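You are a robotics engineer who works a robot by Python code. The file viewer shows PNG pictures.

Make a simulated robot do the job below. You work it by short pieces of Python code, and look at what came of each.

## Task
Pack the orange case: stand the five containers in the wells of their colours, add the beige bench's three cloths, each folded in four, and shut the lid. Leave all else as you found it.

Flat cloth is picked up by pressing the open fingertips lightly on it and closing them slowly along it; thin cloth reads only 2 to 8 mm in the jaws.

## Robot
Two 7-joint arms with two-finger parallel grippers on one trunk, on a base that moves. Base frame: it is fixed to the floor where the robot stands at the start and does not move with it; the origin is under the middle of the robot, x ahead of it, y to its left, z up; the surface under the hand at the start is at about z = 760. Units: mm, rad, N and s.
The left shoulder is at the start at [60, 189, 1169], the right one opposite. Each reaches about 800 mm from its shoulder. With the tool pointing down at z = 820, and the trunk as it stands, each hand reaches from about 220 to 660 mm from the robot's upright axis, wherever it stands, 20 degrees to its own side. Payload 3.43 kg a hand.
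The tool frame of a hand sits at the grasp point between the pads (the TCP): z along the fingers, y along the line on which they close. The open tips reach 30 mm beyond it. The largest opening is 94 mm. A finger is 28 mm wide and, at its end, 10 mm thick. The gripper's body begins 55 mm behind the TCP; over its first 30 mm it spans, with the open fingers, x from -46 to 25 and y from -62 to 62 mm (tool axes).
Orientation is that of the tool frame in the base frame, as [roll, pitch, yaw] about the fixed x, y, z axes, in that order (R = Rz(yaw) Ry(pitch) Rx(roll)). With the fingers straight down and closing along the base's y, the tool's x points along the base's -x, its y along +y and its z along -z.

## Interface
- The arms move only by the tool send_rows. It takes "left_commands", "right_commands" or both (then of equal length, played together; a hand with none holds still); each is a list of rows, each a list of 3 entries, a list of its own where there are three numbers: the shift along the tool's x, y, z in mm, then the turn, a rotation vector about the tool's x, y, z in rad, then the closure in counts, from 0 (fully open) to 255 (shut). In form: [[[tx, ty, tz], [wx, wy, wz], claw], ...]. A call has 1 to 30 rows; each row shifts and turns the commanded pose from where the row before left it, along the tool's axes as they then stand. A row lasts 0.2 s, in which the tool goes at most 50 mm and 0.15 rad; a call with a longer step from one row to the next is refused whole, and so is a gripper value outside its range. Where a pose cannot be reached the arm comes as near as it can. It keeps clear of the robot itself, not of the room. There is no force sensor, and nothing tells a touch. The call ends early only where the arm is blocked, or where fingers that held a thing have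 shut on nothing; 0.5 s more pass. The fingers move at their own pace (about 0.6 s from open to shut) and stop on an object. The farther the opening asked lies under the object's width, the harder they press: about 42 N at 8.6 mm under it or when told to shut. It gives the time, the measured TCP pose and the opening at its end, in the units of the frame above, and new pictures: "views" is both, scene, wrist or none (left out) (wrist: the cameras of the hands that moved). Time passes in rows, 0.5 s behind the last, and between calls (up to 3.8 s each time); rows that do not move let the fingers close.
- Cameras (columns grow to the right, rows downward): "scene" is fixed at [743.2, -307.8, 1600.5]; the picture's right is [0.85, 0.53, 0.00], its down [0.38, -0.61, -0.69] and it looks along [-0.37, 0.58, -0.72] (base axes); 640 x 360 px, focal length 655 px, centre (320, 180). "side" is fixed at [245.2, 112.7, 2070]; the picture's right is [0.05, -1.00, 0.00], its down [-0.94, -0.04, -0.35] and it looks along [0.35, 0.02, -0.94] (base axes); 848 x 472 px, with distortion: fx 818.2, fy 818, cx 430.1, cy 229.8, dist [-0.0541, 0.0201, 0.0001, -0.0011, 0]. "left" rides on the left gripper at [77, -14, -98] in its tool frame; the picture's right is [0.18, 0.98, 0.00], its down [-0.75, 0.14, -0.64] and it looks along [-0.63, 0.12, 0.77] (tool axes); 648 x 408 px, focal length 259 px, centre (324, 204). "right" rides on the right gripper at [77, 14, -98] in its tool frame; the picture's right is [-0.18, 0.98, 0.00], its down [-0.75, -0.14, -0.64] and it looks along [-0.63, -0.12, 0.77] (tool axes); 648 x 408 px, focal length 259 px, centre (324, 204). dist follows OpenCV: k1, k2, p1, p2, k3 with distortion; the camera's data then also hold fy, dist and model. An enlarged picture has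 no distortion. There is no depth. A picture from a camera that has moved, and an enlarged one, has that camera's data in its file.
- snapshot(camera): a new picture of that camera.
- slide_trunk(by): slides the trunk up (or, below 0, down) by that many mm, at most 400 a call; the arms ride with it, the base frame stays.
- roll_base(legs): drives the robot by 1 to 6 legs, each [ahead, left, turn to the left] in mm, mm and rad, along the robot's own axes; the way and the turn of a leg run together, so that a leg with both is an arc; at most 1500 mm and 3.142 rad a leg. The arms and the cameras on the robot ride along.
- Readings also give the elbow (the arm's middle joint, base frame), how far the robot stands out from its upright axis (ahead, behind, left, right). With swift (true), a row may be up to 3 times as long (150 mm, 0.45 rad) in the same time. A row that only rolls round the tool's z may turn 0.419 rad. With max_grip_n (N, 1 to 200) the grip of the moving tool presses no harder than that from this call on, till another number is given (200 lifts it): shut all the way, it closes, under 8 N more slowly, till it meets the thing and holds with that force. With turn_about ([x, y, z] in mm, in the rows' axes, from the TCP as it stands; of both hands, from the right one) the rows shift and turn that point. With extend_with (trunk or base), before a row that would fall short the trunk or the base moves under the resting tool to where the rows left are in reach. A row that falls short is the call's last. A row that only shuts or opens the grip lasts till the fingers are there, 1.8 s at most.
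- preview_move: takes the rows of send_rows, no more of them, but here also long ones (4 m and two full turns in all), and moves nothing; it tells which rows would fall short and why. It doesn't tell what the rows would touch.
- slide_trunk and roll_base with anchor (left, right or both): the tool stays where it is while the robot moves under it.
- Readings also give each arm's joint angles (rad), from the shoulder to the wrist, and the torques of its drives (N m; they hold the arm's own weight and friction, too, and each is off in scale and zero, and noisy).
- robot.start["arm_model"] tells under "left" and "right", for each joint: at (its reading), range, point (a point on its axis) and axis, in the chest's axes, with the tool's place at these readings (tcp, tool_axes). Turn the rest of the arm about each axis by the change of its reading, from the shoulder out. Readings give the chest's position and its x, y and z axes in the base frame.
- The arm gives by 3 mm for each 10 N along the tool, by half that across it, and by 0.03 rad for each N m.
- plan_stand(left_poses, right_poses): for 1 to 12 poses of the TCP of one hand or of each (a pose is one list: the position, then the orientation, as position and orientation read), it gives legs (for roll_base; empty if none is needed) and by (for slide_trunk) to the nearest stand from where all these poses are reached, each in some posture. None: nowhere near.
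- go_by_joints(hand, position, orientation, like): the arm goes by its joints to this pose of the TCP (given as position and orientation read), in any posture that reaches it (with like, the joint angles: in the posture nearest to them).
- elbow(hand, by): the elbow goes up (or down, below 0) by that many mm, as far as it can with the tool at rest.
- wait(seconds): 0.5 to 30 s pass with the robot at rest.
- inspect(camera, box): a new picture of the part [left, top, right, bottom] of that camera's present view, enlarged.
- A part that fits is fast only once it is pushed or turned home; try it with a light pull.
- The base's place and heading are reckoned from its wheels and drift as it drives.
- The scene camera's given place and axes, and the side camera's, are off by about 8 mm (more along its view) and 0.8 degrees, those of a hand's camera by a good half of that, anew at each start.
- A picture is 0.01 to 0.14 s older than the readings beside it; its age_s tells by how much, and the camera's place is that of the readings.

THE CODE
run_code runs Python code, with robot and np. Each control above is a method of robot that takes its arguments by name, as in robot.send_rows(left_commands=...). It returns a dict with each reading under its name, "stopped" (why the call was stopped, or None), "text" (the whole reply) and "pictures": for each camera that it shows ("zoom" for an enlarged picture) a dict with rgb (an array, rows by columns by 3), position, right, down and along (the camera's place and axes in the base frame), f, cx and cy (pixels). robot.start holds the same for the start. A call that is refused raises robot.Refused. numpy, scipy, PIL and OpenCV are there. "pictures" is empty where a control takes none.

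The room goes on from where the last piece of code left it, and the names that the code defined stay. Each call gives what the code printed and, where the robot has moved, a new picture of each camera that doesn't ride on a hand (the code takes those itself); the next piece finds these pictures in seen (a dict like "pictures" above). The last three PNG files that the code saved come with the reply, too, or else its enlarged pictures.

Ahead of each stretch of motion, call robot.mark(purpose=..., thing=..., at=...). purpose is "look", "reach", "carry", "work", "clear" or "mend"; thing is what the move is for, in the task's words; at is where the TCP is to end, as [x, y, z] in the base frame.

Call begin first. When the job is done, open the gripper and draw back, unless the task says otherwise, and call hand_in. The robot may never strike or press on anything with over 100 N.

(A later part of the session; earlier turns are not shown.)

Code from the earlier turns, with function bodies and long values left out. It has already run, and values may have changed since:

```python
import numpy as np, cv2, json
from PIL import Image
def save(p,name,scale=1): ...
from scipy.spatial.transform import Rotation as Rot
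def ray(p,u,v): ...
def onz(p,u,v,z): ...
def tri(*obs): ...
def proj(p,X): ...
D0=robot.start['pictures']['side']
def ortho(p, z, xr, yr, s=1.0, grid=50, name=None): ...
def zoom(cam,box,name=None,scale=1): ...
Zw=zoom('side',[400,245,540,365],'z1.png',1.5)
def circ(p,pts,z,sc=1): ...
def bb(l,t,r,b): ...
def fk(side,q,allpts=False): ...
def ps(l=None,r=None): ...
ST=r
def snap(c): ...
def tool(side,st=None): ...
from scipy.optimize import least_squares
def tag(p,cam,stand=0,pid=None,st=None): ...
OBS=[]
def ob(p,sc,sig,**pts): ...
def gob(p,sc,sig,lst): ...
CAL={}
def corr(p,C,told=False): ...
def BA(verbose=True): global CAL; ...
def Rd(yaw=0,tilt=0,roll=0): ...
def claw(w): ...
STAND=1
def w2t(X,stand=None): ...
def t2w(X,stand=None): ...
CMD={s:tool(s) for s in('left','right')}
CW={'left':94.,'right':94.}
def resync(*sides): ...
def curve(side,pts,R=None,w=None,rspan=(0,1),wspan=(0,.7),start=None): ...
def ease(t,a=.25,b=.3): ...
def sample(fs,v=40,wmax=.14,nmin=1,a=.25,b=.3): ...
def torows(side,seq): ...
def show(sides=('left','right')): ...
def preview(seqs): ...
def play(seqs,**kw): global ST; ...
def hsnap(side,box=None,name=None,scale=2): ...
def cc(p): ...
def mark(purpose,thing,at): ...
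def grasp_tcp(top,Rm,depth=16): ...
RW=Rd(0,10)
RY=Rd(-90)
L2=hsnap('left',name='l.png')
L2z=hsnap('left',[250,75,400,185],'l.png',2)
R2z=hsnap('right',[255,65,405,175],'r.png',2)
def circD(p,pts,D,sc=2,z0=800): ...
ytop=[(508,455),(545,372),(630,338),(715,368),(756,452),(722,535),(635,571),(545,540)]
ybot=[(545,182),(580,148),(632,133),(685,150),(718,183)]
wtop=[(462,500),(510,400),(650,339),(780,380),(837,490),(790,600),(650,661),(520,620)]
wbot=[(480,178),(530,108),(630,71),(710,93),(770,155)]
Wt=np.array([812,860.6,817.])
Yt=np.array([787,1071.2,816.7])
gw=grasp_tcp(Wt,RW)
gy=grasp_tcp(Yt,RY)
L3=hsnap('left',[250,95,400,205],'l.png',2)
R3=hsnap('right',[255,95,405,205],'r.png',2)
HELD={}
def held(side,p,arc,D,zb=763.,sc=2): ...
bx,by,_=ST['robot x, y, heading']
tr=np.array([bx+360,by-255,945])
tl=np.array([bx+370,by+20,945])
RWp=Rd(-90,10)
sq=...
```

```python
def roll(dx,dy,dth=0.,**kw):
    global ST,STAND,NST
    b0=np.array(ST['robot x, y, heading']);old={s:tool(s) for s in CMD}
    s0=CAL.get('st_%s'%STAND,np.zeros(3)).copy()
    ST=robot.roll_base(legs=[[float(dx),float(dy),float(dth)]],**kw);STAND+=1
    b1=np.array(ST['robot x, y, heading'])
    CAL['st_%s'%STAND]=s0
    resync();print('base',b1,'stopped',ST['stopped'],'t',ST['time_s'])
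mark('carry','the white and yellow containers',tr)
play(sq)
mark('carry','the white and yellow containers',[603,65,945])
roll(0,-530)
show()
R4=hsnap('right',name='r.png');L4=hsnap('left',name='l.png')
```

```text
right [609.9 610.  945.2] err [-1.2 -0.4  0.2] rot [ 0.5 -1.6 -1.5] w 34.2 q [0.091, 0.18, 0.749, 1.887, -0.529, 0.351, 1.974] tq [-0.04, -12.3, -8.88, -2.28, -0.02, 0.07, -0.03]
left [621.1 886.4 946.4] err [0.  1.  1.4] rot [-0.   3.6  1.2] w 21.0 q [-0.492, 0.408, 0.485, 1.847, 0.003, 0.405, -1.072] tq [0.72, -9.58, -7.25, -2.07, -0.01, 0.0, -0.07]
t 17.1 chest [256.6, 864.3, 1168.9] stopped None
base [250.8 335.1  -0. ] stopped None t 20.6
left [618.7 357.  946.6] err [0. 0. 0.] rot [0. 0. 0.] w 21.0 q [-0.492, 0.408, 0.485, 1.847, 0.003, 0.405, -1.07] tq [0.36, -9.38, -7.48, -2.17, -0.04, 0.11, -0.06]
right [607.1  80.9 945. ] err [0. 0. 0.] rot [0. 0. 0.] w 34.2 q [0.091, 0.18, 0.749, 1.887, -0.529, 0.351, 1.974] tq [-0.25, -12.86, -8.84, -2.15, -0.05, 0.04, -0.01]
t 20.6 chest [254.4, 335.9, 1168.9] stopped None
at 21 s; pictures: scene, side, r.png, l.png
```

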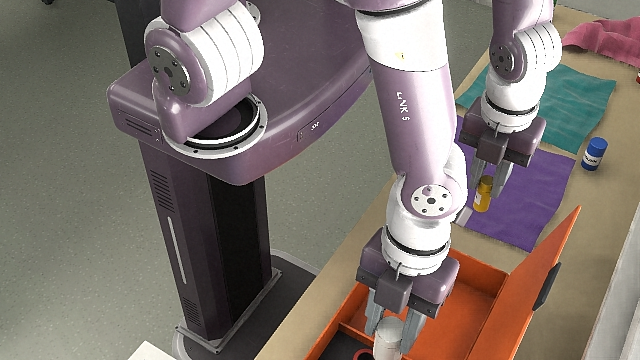

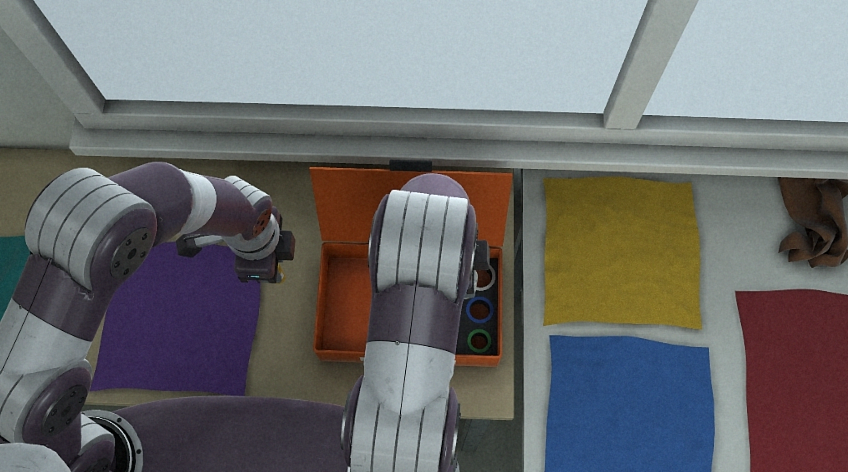

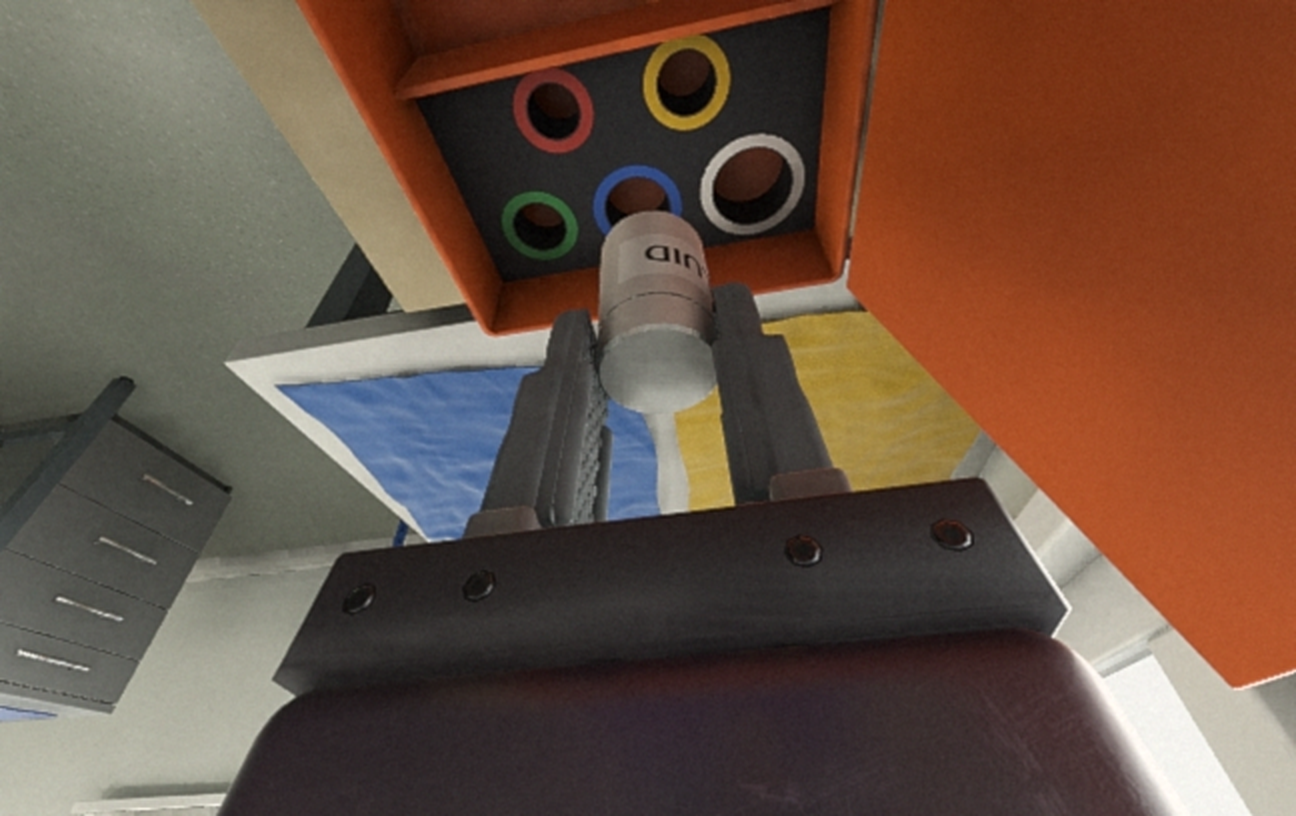

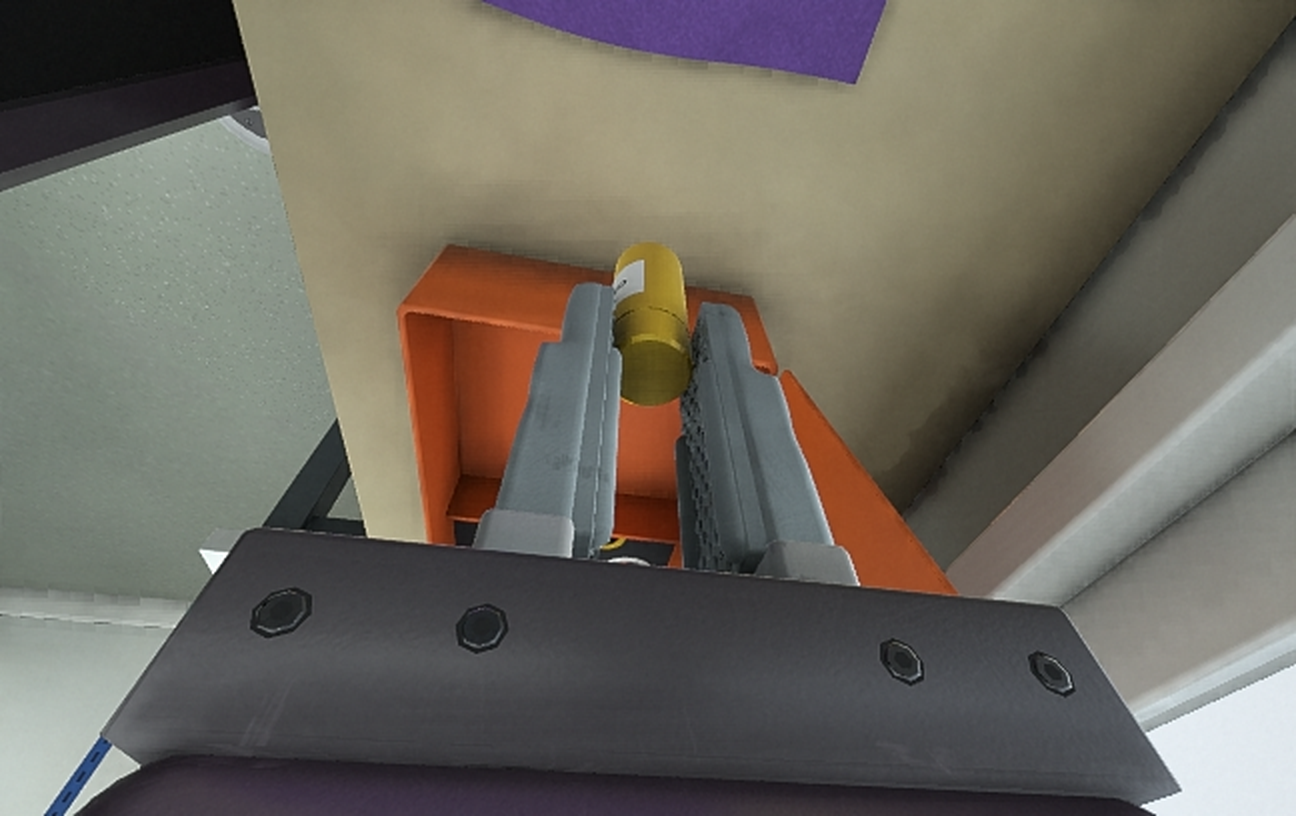

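```python
from scipy.ndimage import map_coordinates, gaussian_filter
def fitcirc(q,c,z,r,span=2.5,sign=-1,arcs=(0,360),draw=None,fixr=False,n=90):
    """edge fit of a level circle at height z in corrected picture q; sign -1: bright inside"""
    g=gaussian_filter(q['rgb'].astype(float).max(2),.8);c=np.array(c[:2],float)
    for it in range(3):
        th=np.radians(np.linspace(arcs[0],arcs[1],n,endpoint=False));rr=r+np.linspace(-span,span,61);pts=[];st=[]
        for a in th:
            P=np.c_[c[0]+rr*np.cos(a),c[1]+rr*np.sin(a),np.full(len(rr),z)];uv=proj(q,P)-.5
            if uv.min()<0 or uv[:,0].max()>g.shape[1]-1 or uv[:,1].max()>g.shape[0]-1: continue
            d=np.gradient(map_coordinates(g,[uv[:,1],uv[:,0]],order=1));d=d*sign if sign else abs(d);i=d.argmax();pts.append(P[i,:2]);st.append(d[i])
        pts=np.array(pts);st=np.array(st);pts=pts[st>.35*np.percentile(st,80)]
        s=least_squares(lambda x:np.r_[np.linalg.norm(pts-x[:2],axis=1)-x[2],(x[2]-r)*(100 if fixr else 0)],np.r_[c,r],loss='cauchy',f_scale=.15)
        c=s.x[:2];r=s.x[2];span=max(1.2,span*.6)
    if draw is not None:
        a=np.linspace(0,2*np.pi,60);uv=proj(q,np.c_[c[0]+r*np.cos(a),c[1]+r*np.sin(a),np.full(60,z)])
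        for u,v in uv: cv2.circle(draw,(int(u*2),int(v*2)),1,(255,0,255),-1)
    return c,r,float(np.median(abs(s.fun))),len(pts)
def big(p): return cv2.resize(p['rgb'],None,fx=2,fy=2,interpolation=cv2.INTER_CUBIC)
R4z=hsnap('right',[215,0,445,145]);im=big(R4z);RO=dict(wWhite=25,wBlue=22,wGreen=19,wYellow=18,wRed=17)
Dz=corr(Zw,CAL);zf=790
for n,(u,v),(a,b) in zip(RO,[(752,184),(637,206),(541,226),(686,82),(553,110)],[(696,183),(693,383),(691,567),(508,267),(503,473)]):
    c,r,e,k=fitcirc(cc(R4z),onz(cc(R4),u/2,v/2,zf),zf,RO[n],draw=im);c2,r2,e2,k2=fitcirc(Dz,onz(Dz,a/1.5,b/1.5,zf),zf,RO[n])
    print(n,c,round(r,2),round(e,2),k,'side',c2,round(r2,2),round(e2,2))
    OBS[:]=[o for o in OBS if not(o[1]==n and o[0]['cam']=='side')]
    OBS.append((R4z,n,*proj(cc(R4z),np.r_[c,zf])[0],1.));OBS.append((Zw,n,*proj(Dz,np.r_[c2,zf])[0],.7))
Image.fromarray(im).save('r.png')
ob(R4,2,2,lidHR=(849,287),lidTR=(1235,689));ob(L4,2,2,pFR=(856,84),lidHL=(785,370))
BA()
```

```text
wWhite [655.4  49. ] 24.64 0.04 90 side [654.8  47.5] 24.86 0.07
wBlue [599.2  49.4] 21.67 0.04 65 side [598.1  47.1] 21.85 0.07
wGreen [549.   49.9] 18.67 0.04 90 side [547.3  46.8] 18.86 0.04
wYellow [630.1  99.4] 17.77 0.04 78 side [628.6  98.2] 17.9 0.05
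wRed [572.9  99.9] 16.76 0.04 82 side [570.8  97.7] 16.89 0.07
rms 0.447099412488298 grip [ 0.1 -0.1 -0.5  0.6  0.3 -0.3 -0.3  0.8  0.6 -0.6  0.5  0.1  0.4  1.   0.1 -2.2 -0.  -0.1  0.1 -0.4  0.1  0.   0.   0.  -0.4 -0.2 -0.3 -0.  -0.3
  0.5 -0.3  0.2]
cam_scene [-2.   6.3 -5.6  1.4  1.3  3.7]; cam_side [6.1 1.3 5.2 1.  1.1 9. ]; cam_left [-2.   3.9  5.4 -1.2 -4.4  9.5]; cam_right [-1.5 -1.8 -2.9 -1.8 -2.3 -7.1]; g_tip [13.8 47.8 29.9]; g_s1 [ 24.8  39.3 -63.9]; g_s2 [ 24.8  21.5 -63.9]; zb [760.8]; pid_L0 [ 1.5  1.2 -0.3 -2.   1.7 -1.7]; st_1 [ -7.5 -13.9   9.8]; pid_R0 [-4.6 -0.  -0.8 -0.2 -0.2 -1. ]; pid_l9.0 [ 0.3  0.5  0.7  0.2 -0.2 -0.6]; pid_r9.0 [-0.2 -0.3 -0.   1.8 -1.1  1.3]; pid_r20.6 [-1.4  1.7  0.4 -0.5 -0.7  1.9]; st_2 [-4.6 -6.  18.8]; pid_l20.6 [ 0.3 -0.2  0.1  0.5  0.6  0.4]; X_pFL [695.8 663.3 761.4]; X_tFR [691.4 679.7 760.7]; X_tFL [697.2 928.7 767.8]; X_blue [719.7 663.4 816.6]; X_white [806.9 851.1 816.1]; X_red [738.6 968.  815. ]; X_yellow [ 777.5 1062.6  814.8]; X_k1 [ 758.2 1007.8  764. ]; X_bFL [ 866.1 1169.7  760.8]; X_k3 [ 580.2 1090.9  765.5]; X_k4 [ 634.7 1006.4  765.6]; X_pFR [697.9 414.8 761.9]; X_lidHL [691.5 303.9 833.1]; X_divF [686.5 122.2 803.3]; X_pNL [445.7 663.7 762.8]; X_pNR [447.1 415.3 762.8]; X_tNR [440.9 690.  764. ]; X_lidTL [ 737.1  304.4 1006.4]; X_labL [511.8 233.5 802.1]; X_lidTR [ 739.2   15.8 1007.4]; X_bNR [433.8 -11.2 760.7]; X_yNL [585.  -58.8 759.1]; X_blFL [567.9 -67.7 763.2]; X_lidHR [693.1  15.5 833.9]; X_tNL [448.6 937.  763.7]; X_wRed [571.2  98.1 789.5]; X_wWhite [655.8  47.7 788.1]; X_wBlue [598.7  47.3 788.8]; X_wGreen [547.8  46.9 789.1]; X_wYellow [629.2  98.5 788.6];
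at 21 s; pictures: r.png
```

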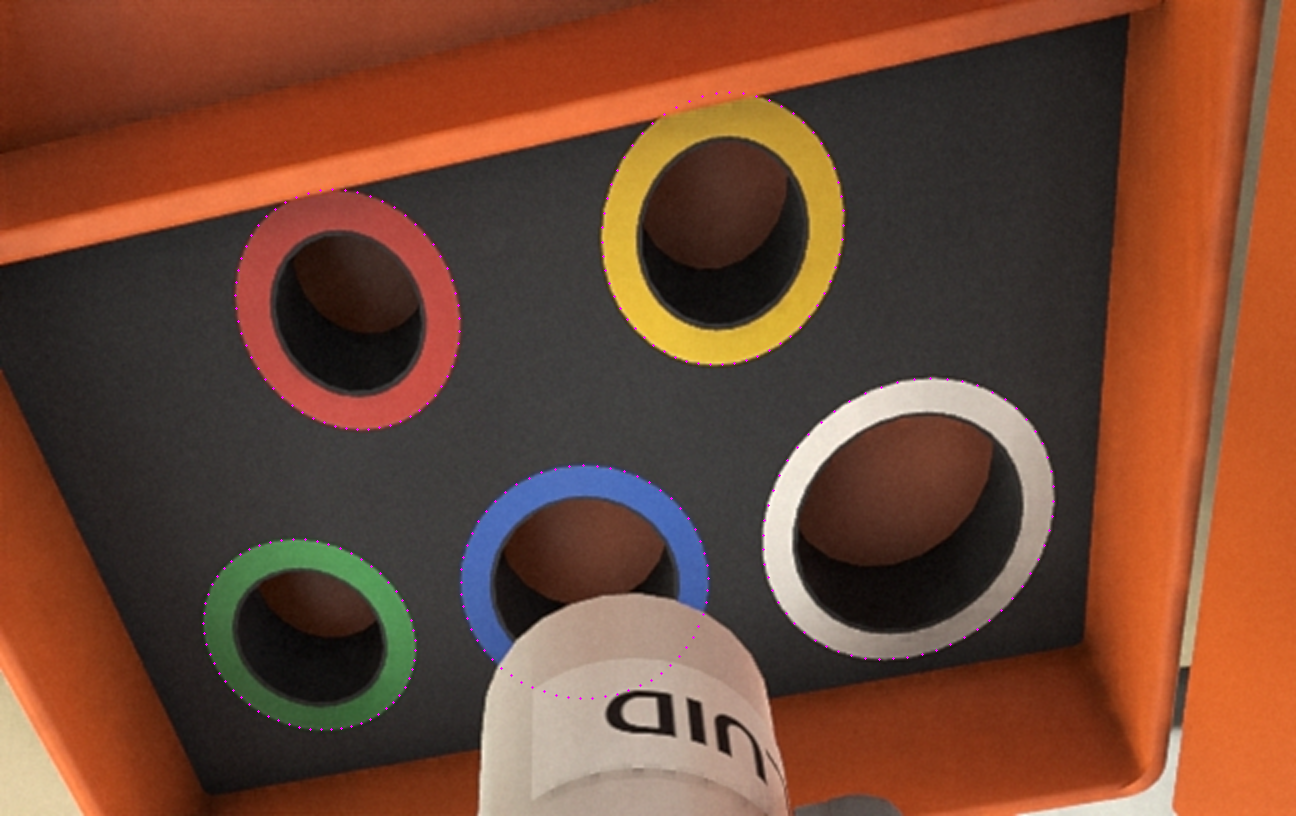

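```python
def wells_in(p,names,guess,zf,draw=None):
    """ring centres in the told frame; the height follows from the known ring radii"""
    q=cc(p);out={};ks=[]
    for n in names:
        c,r,e,k=fitcirc(q,guess[n],zf,RR[n],draw=draw);out[n]=(c,r,e,k);ks.append((RR[n]/r,k))
    k=np.average([a for a,b in ks],weights=[b**2 for a,b in ks]);o=q['position']
    return {n:o+(np.r_[out[n][0],zf]-o)*k for n in names},out
RR=dict(wWhite=25.0,wBlue=22.0,wGreen=19.0,wYellow=18.0,wRed=17.0)
WT,_=wells_in(R4z,list(RR),{n:w2t(CAL['X_'+n]) for n in RR},788);print(WT)
q=cc(R4z);print('foam corners',onz(q,1083/2,643/2,786.5),onz(q,1127/2,18/2,786.5),onz(q,208/2,794/2,786.5))
def place_pose(side,bottom,yaw,tilt):
    Rm=Rd(yaw,tilt);u=Rm@HELD[side][1];ax=np.cross(u,[0,0,1]);Rm=Rot.from_rotvec(ax).as_matrix()@Rm
    return np.array(bottom)-Rm@HELD[side][0],Rm
hp,RWp=place_pose('right',WT['wWhite']+(-.5,0,7),-91,10);print(hp)
mark('carry','the white container',hp)
sq=sample({'right':curve('right',[hp+(-3,0,50),hp],RWp)},v=22);play(sq)
R5z=hsnap('right',[215,30,445,175]);im=big(R5z)
WT5,o=wells_in(R5z,['wWhite','wBlue','wYellow'],WT,787,im);print(WT5,o)
t,Rm=tool('right');B=t+Rm@HELD['right'][0];print('bottom',B)
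a=np.linspace(0,2*np.pi,60)
for u,v in proj(cc(R5z),B+np.c_[18*np.cos(a),18*np.sin(a),1+0*a]):cv2.circle(im,(int(u*2),int(v*2)),1,(0,255,0),-1)
Image.fromarray(im).save('r.png')
```

```text
{'wWhite': array([655.8,  47.1, 786.7]), 'wBlue': array([598.7,  47.5, 786.7]), 'wGreen': array([547.8,  48. , 786.7]), 'wYellow': array([630.1,  98.3, 786.7]), 'wRed': array([572. ,  98.7, 786.7])}
foam corners [687.4  18.3 786.5] [687.9 114.  786.5] [516.3  19.9 786.5]
[655.2  50.7 862.9]
right [655.2  52.  863.2] err [-0.   1.3  0.3] rot [ 2.  -0.   3.4] w 34.2 q [0.161, 0.511, 0.791, 1.557, -0.602, 0.305, 1.99] tq [-0.42, -16.18, -9.42, -2.18, 0.03, 0.12, -0.06]
t 23.0 chest [254.7, 336.4, 1169.0] stopped None
{'wWhite': array([655.8,  46.8, 786.4]), 'wBlue': array([598.7,  47.3, 786.4]), 'wYellow': array([630.1,  98.1, 786.4])} {'wWhite': (array([655.8,  47.2]), np.float64(24.929971394937695), 0.04138459953035323, 62), 'wBlue': (array([599. ,  47.7]), np.float64(21.882429139569304), 0.045609926917929755, 90), 'wYellow': (array([630.2,  98.3]), np.float64(17.955232187902972), 0.03718833663032939, 68)}
bottom [655.2  48.5 794. ]
at 23 s; pictures: scene, side, r.png
```

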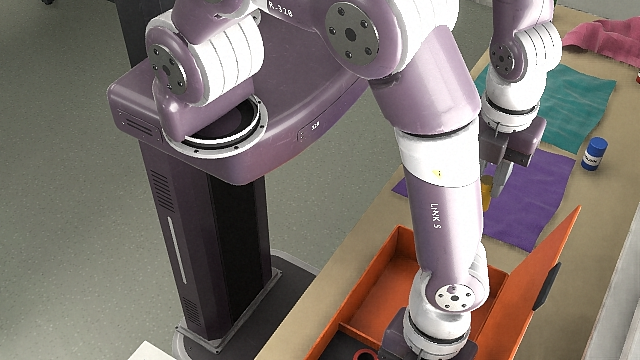

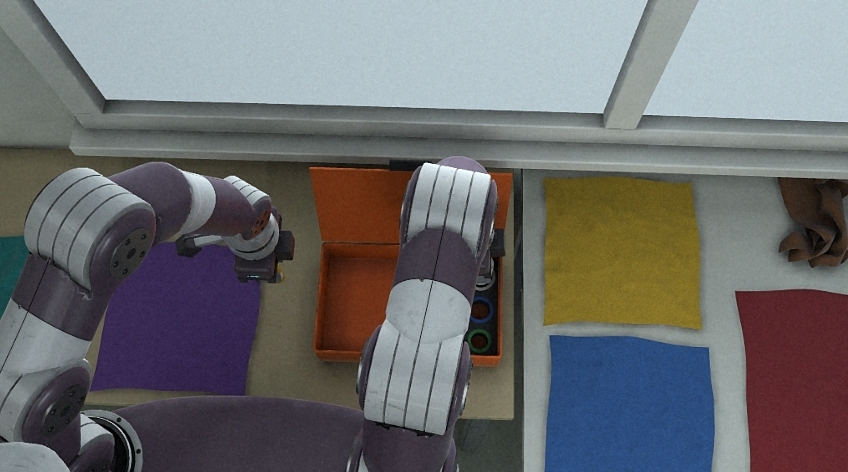

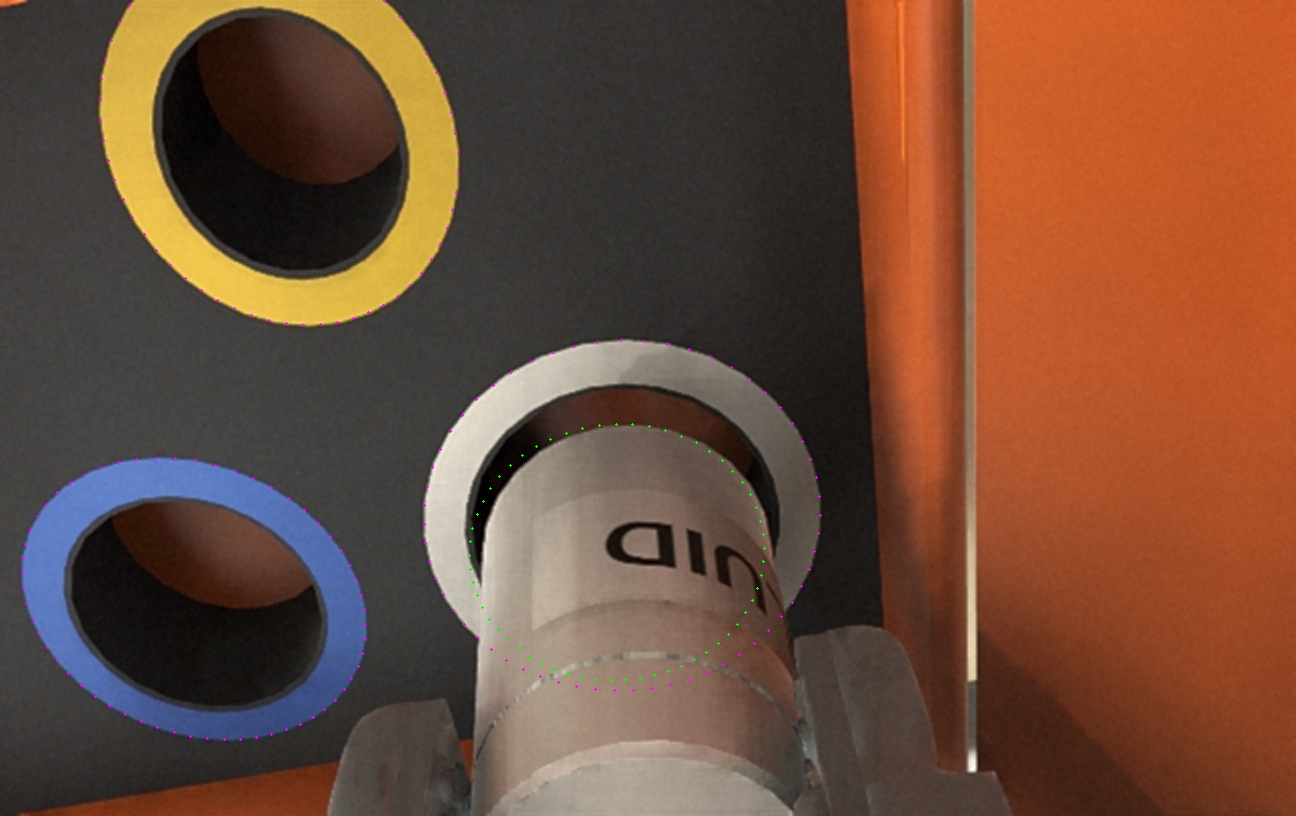

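```python
print('well floor',circD(R5z,[(200,55),(215,120),(255,165),(325,184),(375,168),(398,148)],26.0),circ(cc(R5z),[(160,115),(190,35),(265,14),(360,55),(403,160),(370,245),(300,271),(200,215)],786.4,2))
p0=CMD['right'][0];tgt=p0+(-.4,-1.4,0);end=tgt+(0,0,-27)
mark('carry','the white container',end)
sq={'right':[(tgt+(0,0,-dz),RWp,0.) for dz in (1.5,4,8,13,18,22,25,27)]}
play(sq)
R6z=hsnap('right',[215,60,445,205],'r.png')
```

```text
well floor [626.5  93.3 747.5] (array([630.4,  98.4]), np.float64(24.485694184013525))
right [654.6  50.6 836.3] err [-0.2  1.3  0.4] rot [ 2.  -0.   3.4] w 34.2 q [0.166, 0.571, 0.848, 1.475, -0.663, 0.279, 2.051] tq [0.05, -17.34, -8.76, -2.0, -0.11, 0.03, 0.03]
t 24.9 chest [254.7, 336.3, 1169.0] stopped None
at 25 s; pictures: scene, side, r.png
```

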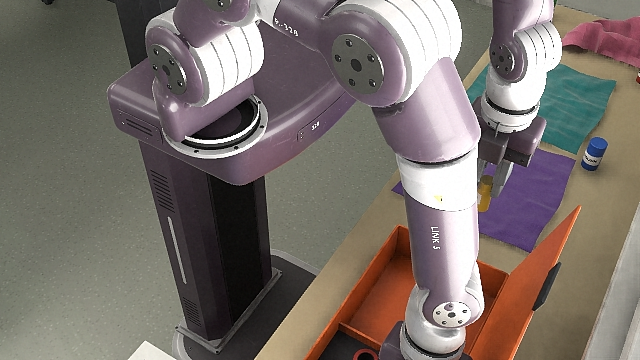

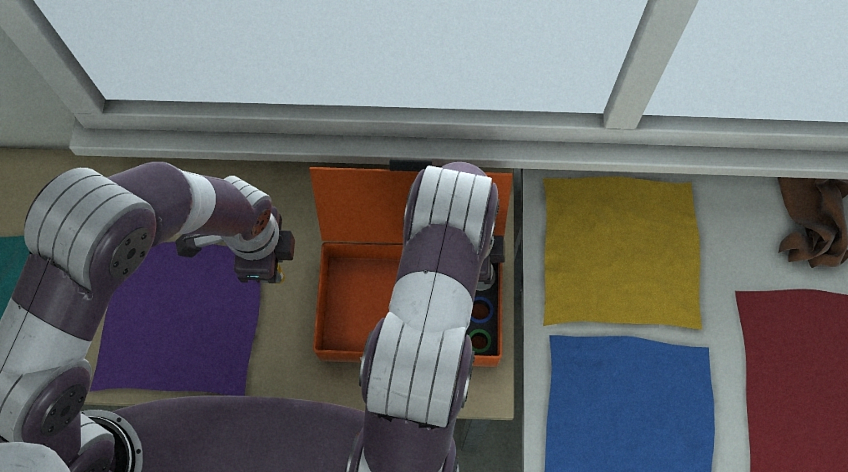

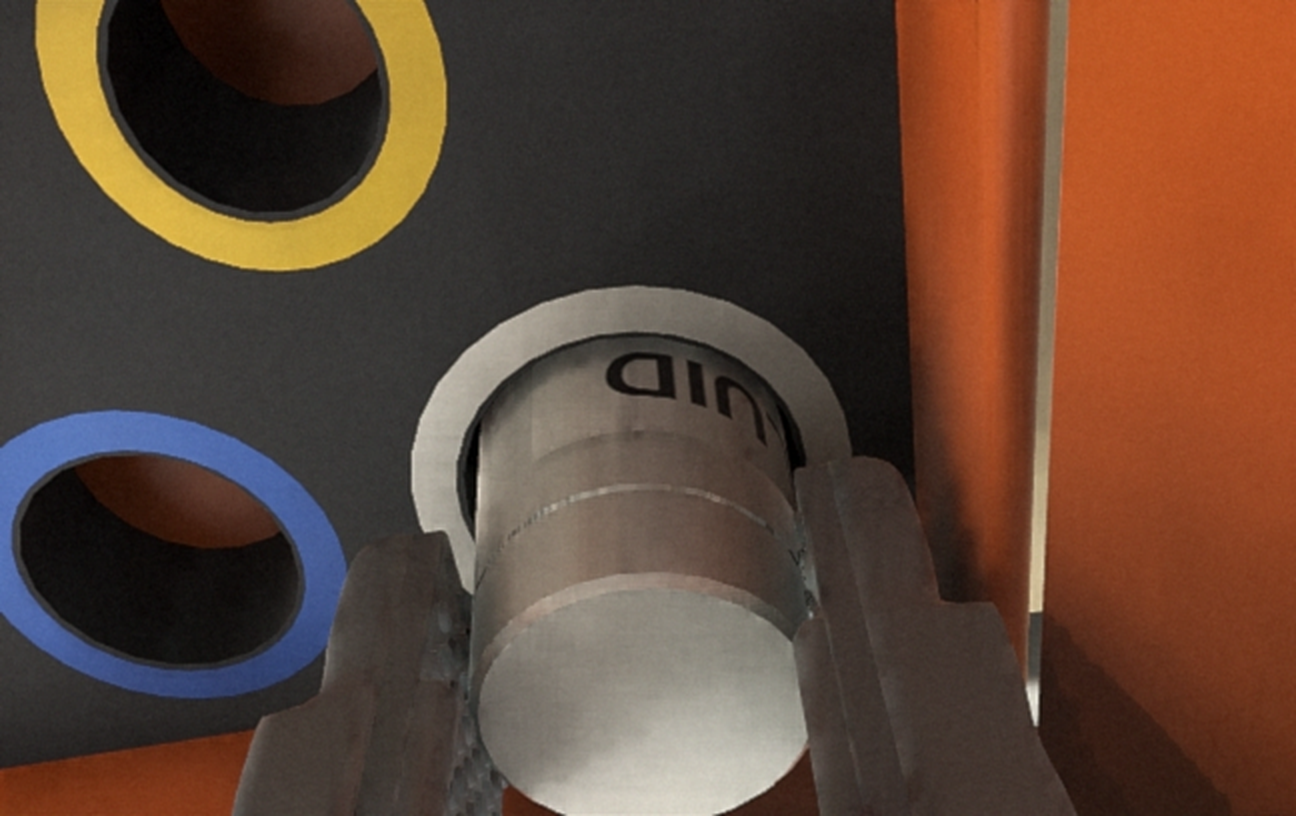

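```python
def cat(*ss):
    out={}
    for s in ss:
        n=max(len(l) for l in s.values());m=max([len(l) for l in out.values()]+[0])
        for k,l in s.items():
            if k not in out: out[k]=[(CMD[k][0],CMD[k][1],CW[k])]*m
            out[k]=out[k]+[out[k][-1]]*(m-len(out[k]))+l if out[k] else list(l)
    return out
p0=CMD['right'][0]
mark('clear','the white container',p0+(0,0,50))
park=np.array([585,-110,925.])
rel=[(p0,RWp,40.5),(p0,RWp,40.5)]
RRp=Rd(-90)
s1=sample({'right':curve('right',[p0+(0,0,45),p0+(-15,-10,85),park],RRp,46,rspan=(.35,1),wspan=(.3,1),start=(p0,RWp,40.5))},v=35,a=.4)
hp,RYp=place_pose('left',WT['wYellow']+(0,0,10),-91,0)
s2=sample({'left':curve('left',[hp+(0,60,80),hp+(0,0,50),hp],RYp)},v=35)
sq={'right':rel+s1['right'],'left':[(CMD['left'][0],CMD['left'][1],0.)]*5+s2['left']}
n=max(map(len,sq.values()));print([int(np.linalg.norm((sq['right'][min(i,len(sq['right'])-1)][0]-sq['left'][i][0])[:2])) for i in range(n)])
preview(sq)
```

```text
[309, 309, 309, 309, 311, 313, 320, 319, 318, 314, 301, 277, 246, 221, 213, 212, 212]
17 rows: every row is in reach
at 25 s; pictures: scene, side
```

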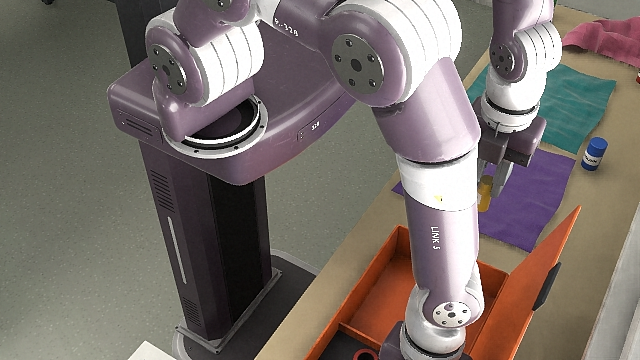

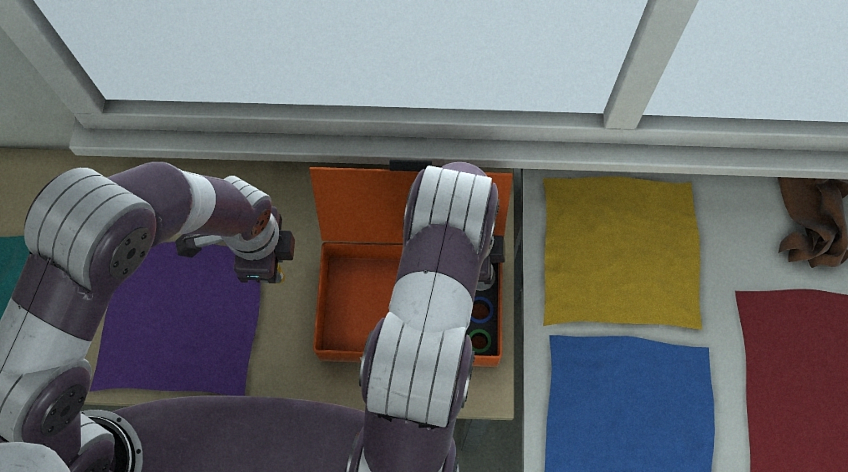

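```python
def release_up(side,w,thing,dz=50):
    p0,Rm=CMD[side];mark('clear',thing,p0+(0,0,dz))
    play({side:[(p0,Rm,w)]*2+[(p0+(0,0,dz*k),Rm,w) for k in(.1,.35,.7,1)]})
release_up('right',40.5,'the white container')
p0=CMD['right'][0]
mark('carry','the yellow container',hp)
s1=sample({'right':curve('right',[p0+(-15,-30,35),park],RRp,46)},v=35)
play({'right':s1['right'],'left':s2['left']})
def check(side,names,guess,D,box=[215,30,445,175],zf=787):
    p=hsnap(side,box);im=big(p)
    W,o=wells_in(p,names,guess,zf,im);print(W,{k:(round(v[1],2),round(v[2],2),v[3]) for k,v in o.items()})
    t,Rm=tool(side);B=t+Rm@HELD[side][0];print('bottom',B,'tilt',Rm@HELD[side][1]*100)
    a=np.linspace(0,2*np.pi,60)
    for u,v in proj(cc(p),B+np.c_[D/2*np.cos(a),D/2*np.sin(a),1+0*a]):cv2.circle(im,(int(u*2),int(v*2)),1,(0,255,0),-1)
    Image.fromarray(im).save(side[0]+'.png');return p,W,B
L5z,WL,B=check('left',['wYellow','wRed'],WT,22,[200,65,430,210])
```

```text
right [654.6  50.3 886.6] err [-0.2  1.   0.7] rot [ 2.  -0.   3.4] w 40.2 q [0.166, 0.456, 0.754, 1.611, -0.539, 0.337, 1.92] tq [0.08, -15.59, -9.43, -2.27, 0.03, 0.11, -0.05]
t 26.8 chest [254.5, 336.4, 1168.9] stopped None
right [ 585.1 -108.3  925.2] err [0.1 1.7 0.2] rot [3.  1.6 0.2] w 46.2 q [0.738, 0.504, 0.504, 1.703, 0.0, 0.429, 0.82] tq [0.0, -16.61, -9.33, -2.53, 0.02, 0.02, -0.01]
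left [631.   97.9 866.8] err [-0.1  0.1 -0. ] rot [ 4.  -2.1 -1.3] w 21.0 q [-0.923, 1.164, 0.19, 0.97, 0.002, 0.819, -0.658] tq [0.48, -15.46, -9.28, -3.18, -0.05, -0.01, -0.08]
t 29.9 chest [254.5, 334.9, 1168.9] stopped None
{'wYellow': array([630. ,  96.1, 786.3]), 'wRed': array([572. ,  96.4, 786.3])} {'wYellow': (np.float64(17.89), 0.04, 47), 'wRed': (np.float64(16.95), 0.04, 76)}
bottom [630.1  98.6 796.7] tilt [ -0.2  -0.4 100. ]
at 30 s; pictures: scene, side, l.png
```

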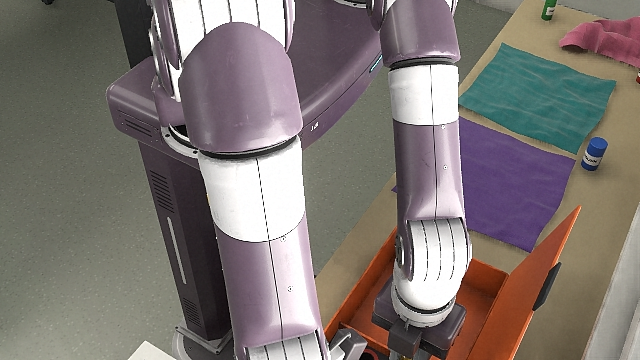

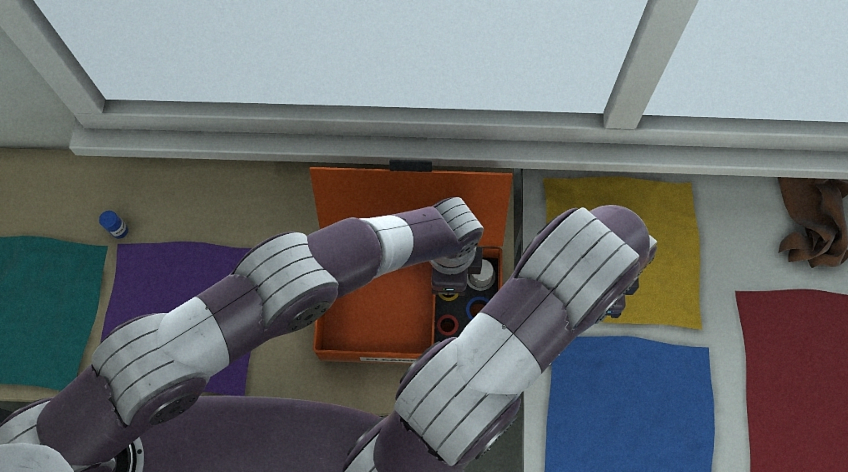

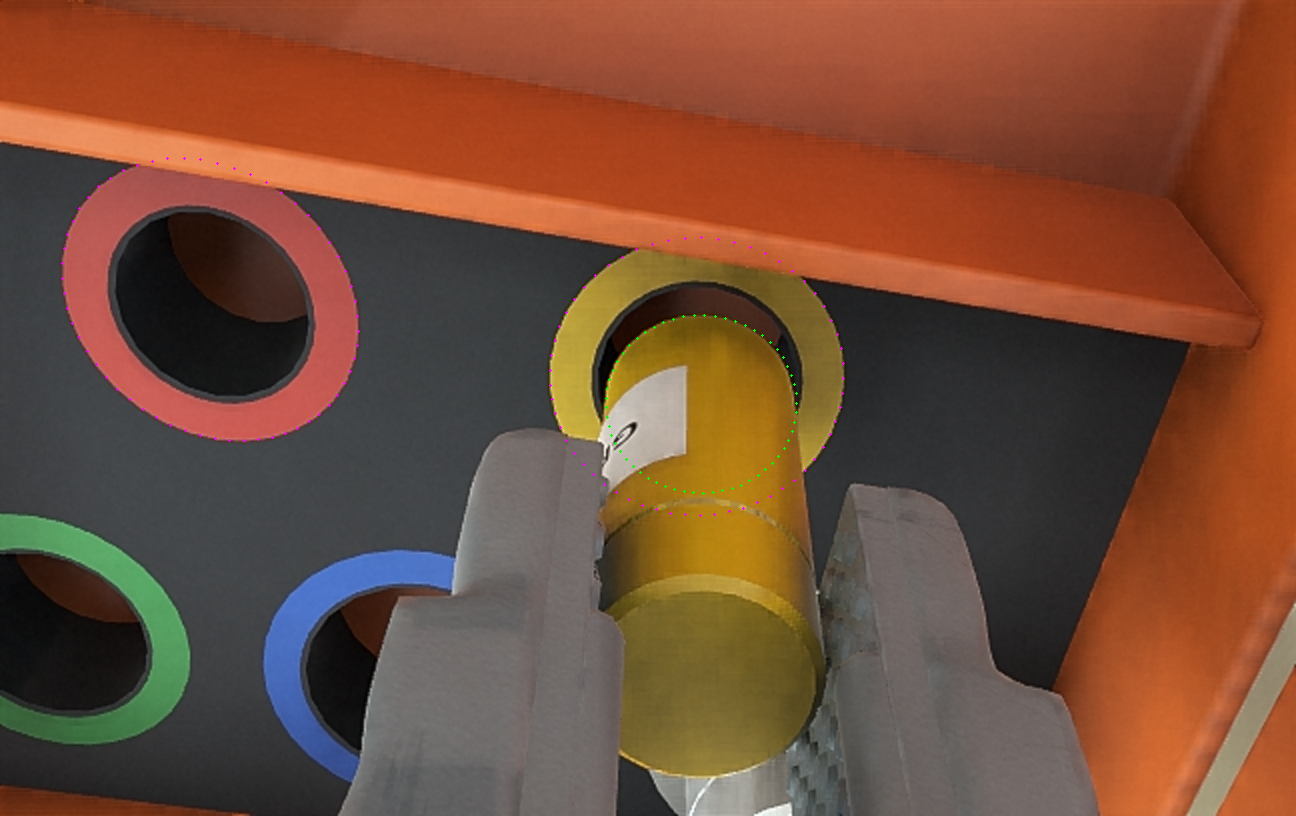

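```python
def insert(side,well,B,thing,zbot=764.5,dxy=(0,0)):
    p0,Rm=CMD[side];d=np.array(well)-B;tgt=p0+(d[0]+dxy[0],d[1]+dxy[1],0);H=B[2]-zbot;h0=B[2]-well[2]
    mark('carry',thing,tgt+(0,0,-H))
    dzs=[.2*h0,.55*h0,h0-1,h0+3]+list(np.linspace(h0+3,H,5)[1:])
    play({side:[(tgt+(0,0,-dz),Rm,0.) for dz in dzs]})
    return hsnap(side,[200,65,430,210],side[0]+'.png')
L6z=insert('left',WL['wYellow'],B,'the yellow container')
```

```text
left [630.9  94.9 836.3] err [-0.2 -0.4  1.7] rot [ 4.  -2.1 -1.3] w 21.0 q [-0.925, 1.257, 0.18, 0.899, 0.002, 0.805, -0.653] tq [-0.27, -13.94, -8.95, -3.14, 0.05, -0.04, -0.01]
t 31.7 chest [254.5, 335.1, 1168.9] stopped None
at 32 s; pictures: scene, side, l.png
```

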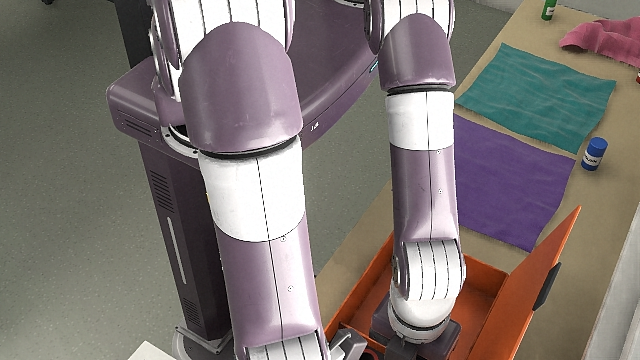

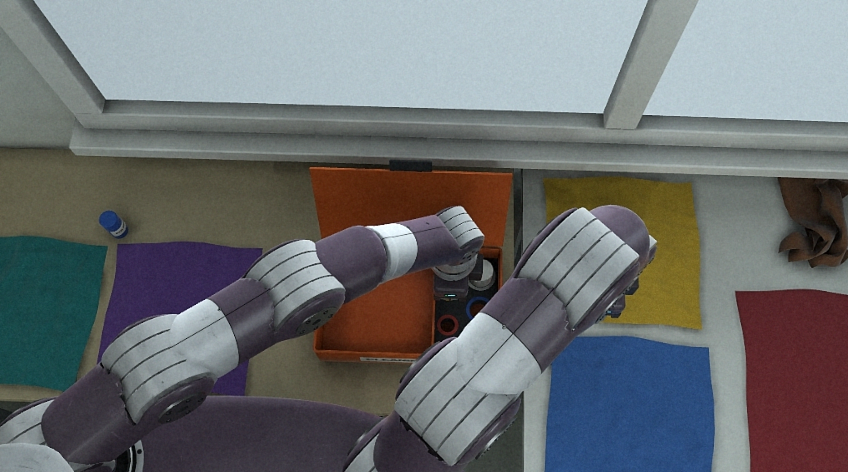

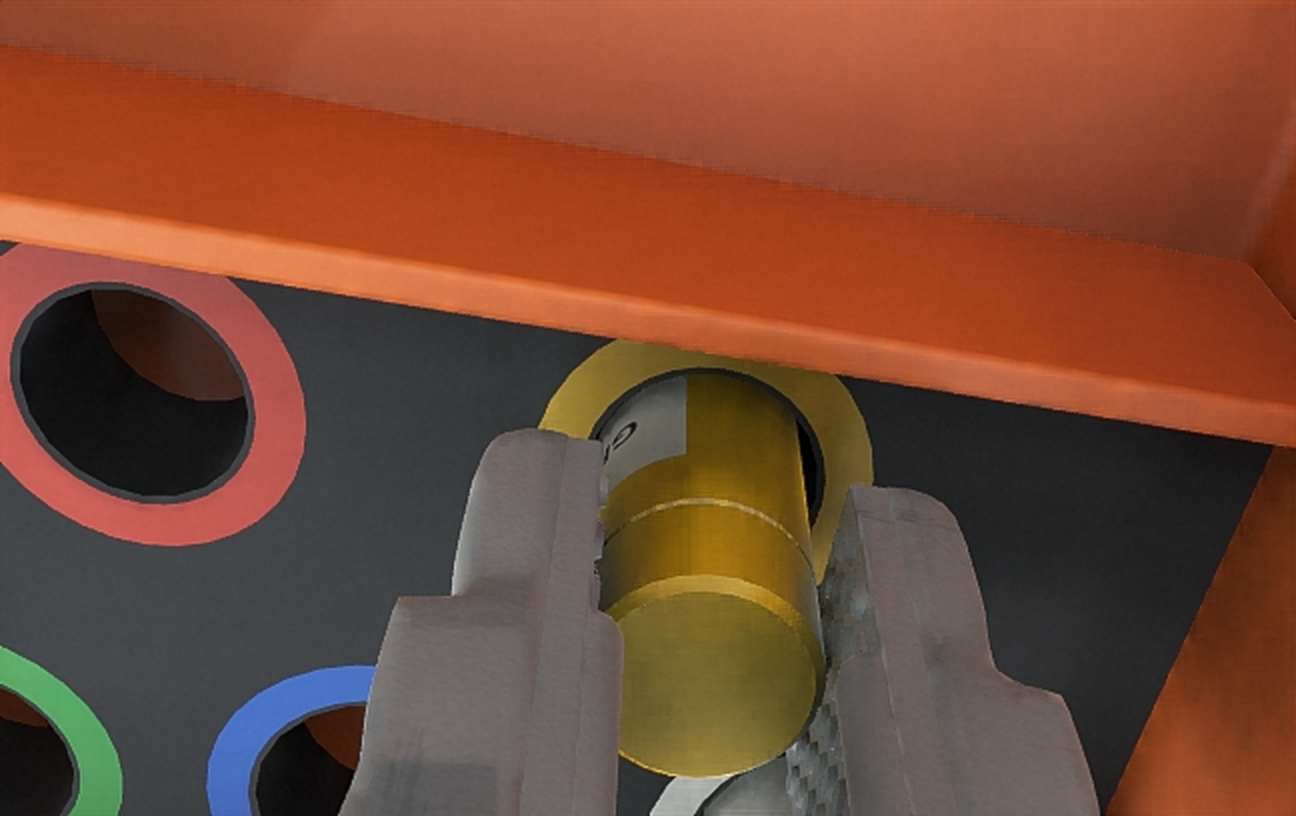

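```python
Bt=w2t(CAL['X_blue']);RB=Rd(-91,10);gb=grasp_tcp(Bt,RB);print(Bt,gb)
p0,Rm=CMD['left']
sq=sample({'left':curve('left',[p0+(0,0,75),(615,300,915),(640,480,915),gb+(0,0,50)],RB,56,rspan=(.15,.9),wspan=(.12,.8),start=(p0,Rm,32))},v=45,a=.3)
preview({'left':sq['left']+[(gb,RB,56),(np.array([600,50,870]),RB,56),(np.array([600,50,832]),RB,56)]})
mark('clear','the yellow container',p0+(0,0,50))
play({'left':[(p0,Rm,32)]*2+[(p0+(0,0,50*k),Rm,32) for k in(.1,.35,.7,1)]})
mark('reach','the blue container',gb)
sq=sample({'left':curve('left',[(620,200,915),(640,480,915),gb+(0,0,50)],RB,56)},v=45)
play(sq)
L7z=hsnap('left',[250,65,400,175],'l.png')
```

```text
[730.5 660.4 816.6] [730.5 664.2 830.2]
22 rows: every row is in reach
left [630.1  95.3 885.2] err [-1.  -0.   0.6] rot [ 4.  -2.1 -1.3] w 31.8 q [-0.927, 1.126, 0.187, 0.983, 0.002, 0.846, -0.653] tq [0.42, -14.55, -9.92, -3.31, -0.05, 0.16, -0.04]
t 33.6 chest [254.4, 335.0, 1168.8] stopped None
left [730.9 664.9 879.5] err [ 0.4  0.7 -0.7] rot [-5.5  0.7 -5.4] w 57.0 q [0.414, 0.773, 0.541, 1.246, 0.265, 0.67, -2.211] tq [0.43, -12.79, -8.47, -2.55, 0.03, 0.11, -0.01]
t 37.9 chest [254.9, 337.0, 1169.0] stopped None
at 38 s; pictures: scene, side, l.png
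```

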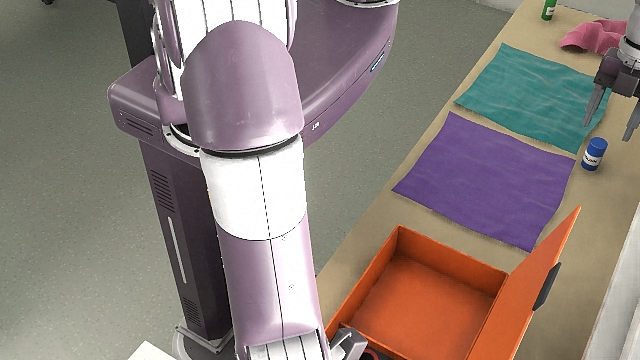

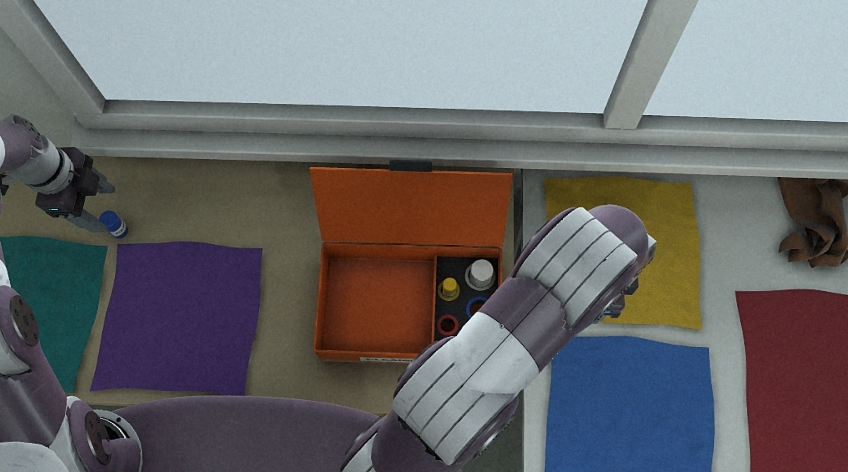

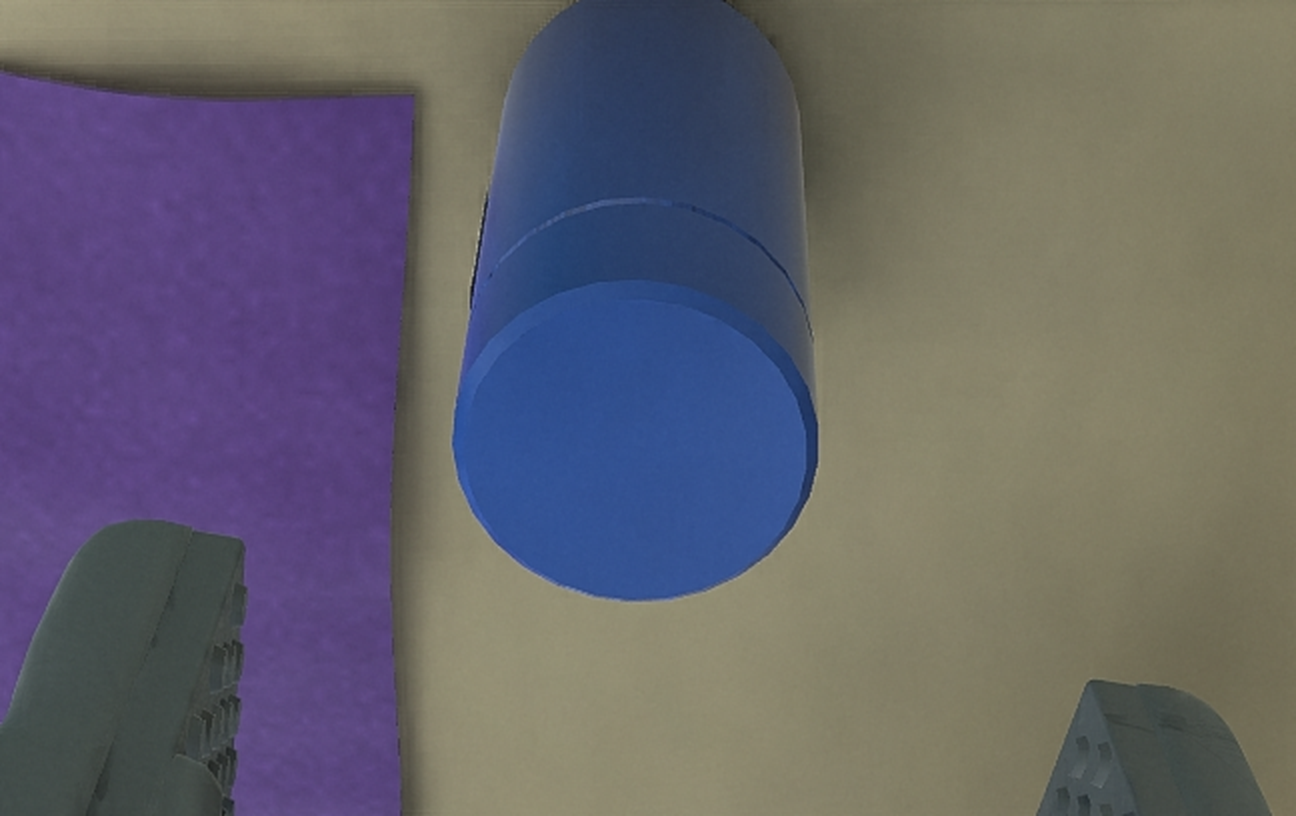

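```python
btop=[(453,440),(500,332),(635,280),(770,330),(818,445),(770,552),(640,601),(510,555)]
c=circD(L7z,btop,30);print(c,circ(cc(L7z),btop,815.5,2))
Bt=np.r_[circ(cc(L7z),btop,815.5,2)[0],816.5];gb=grasp_tcp(Bt,RB)
def pick(g,thing,wopen):
    mark('reach',thing,list(g.values())[0])
    sq=sample({s:curve(s,[p+(0,0,25),p],None,wopen[s],wspan=(.5,1)) for s,p in g.items()},v=18)
    for s in sq: sq[s]+=[sq[s][-1]]+[(sq[s][-1][0],sq[s][-1][1],0.)]
    play(sq,max_grip_n=15)
if np.linalg.norm(c[:2]-gb[:2])<12:
    pick({'left':gb},'the blue container',{'left':48})
    L8z=hsnap('left',[250,90,400,200],'l.png')
```

```text
[727.8 663.9 815.1] (array([727.7, 664.2]), np.float64(29.917827075579723))
left [728.6 667.8 829.3] err [ 0.8 -0.2 -0.9] rot [ 1.6  1.5 -3.6] w 28.8 q [0.417, 0.902, 0.557, 1.168, 0.278, 0.604, -2.236] tq [0.53, -12.77, -8.58, -2.3, -0.04, 0.3, -0.02]
t 41.1 chest [254.9, 336.9, 1168.9] stopped None
at 41 s; pictures: scene, side, l.png
```

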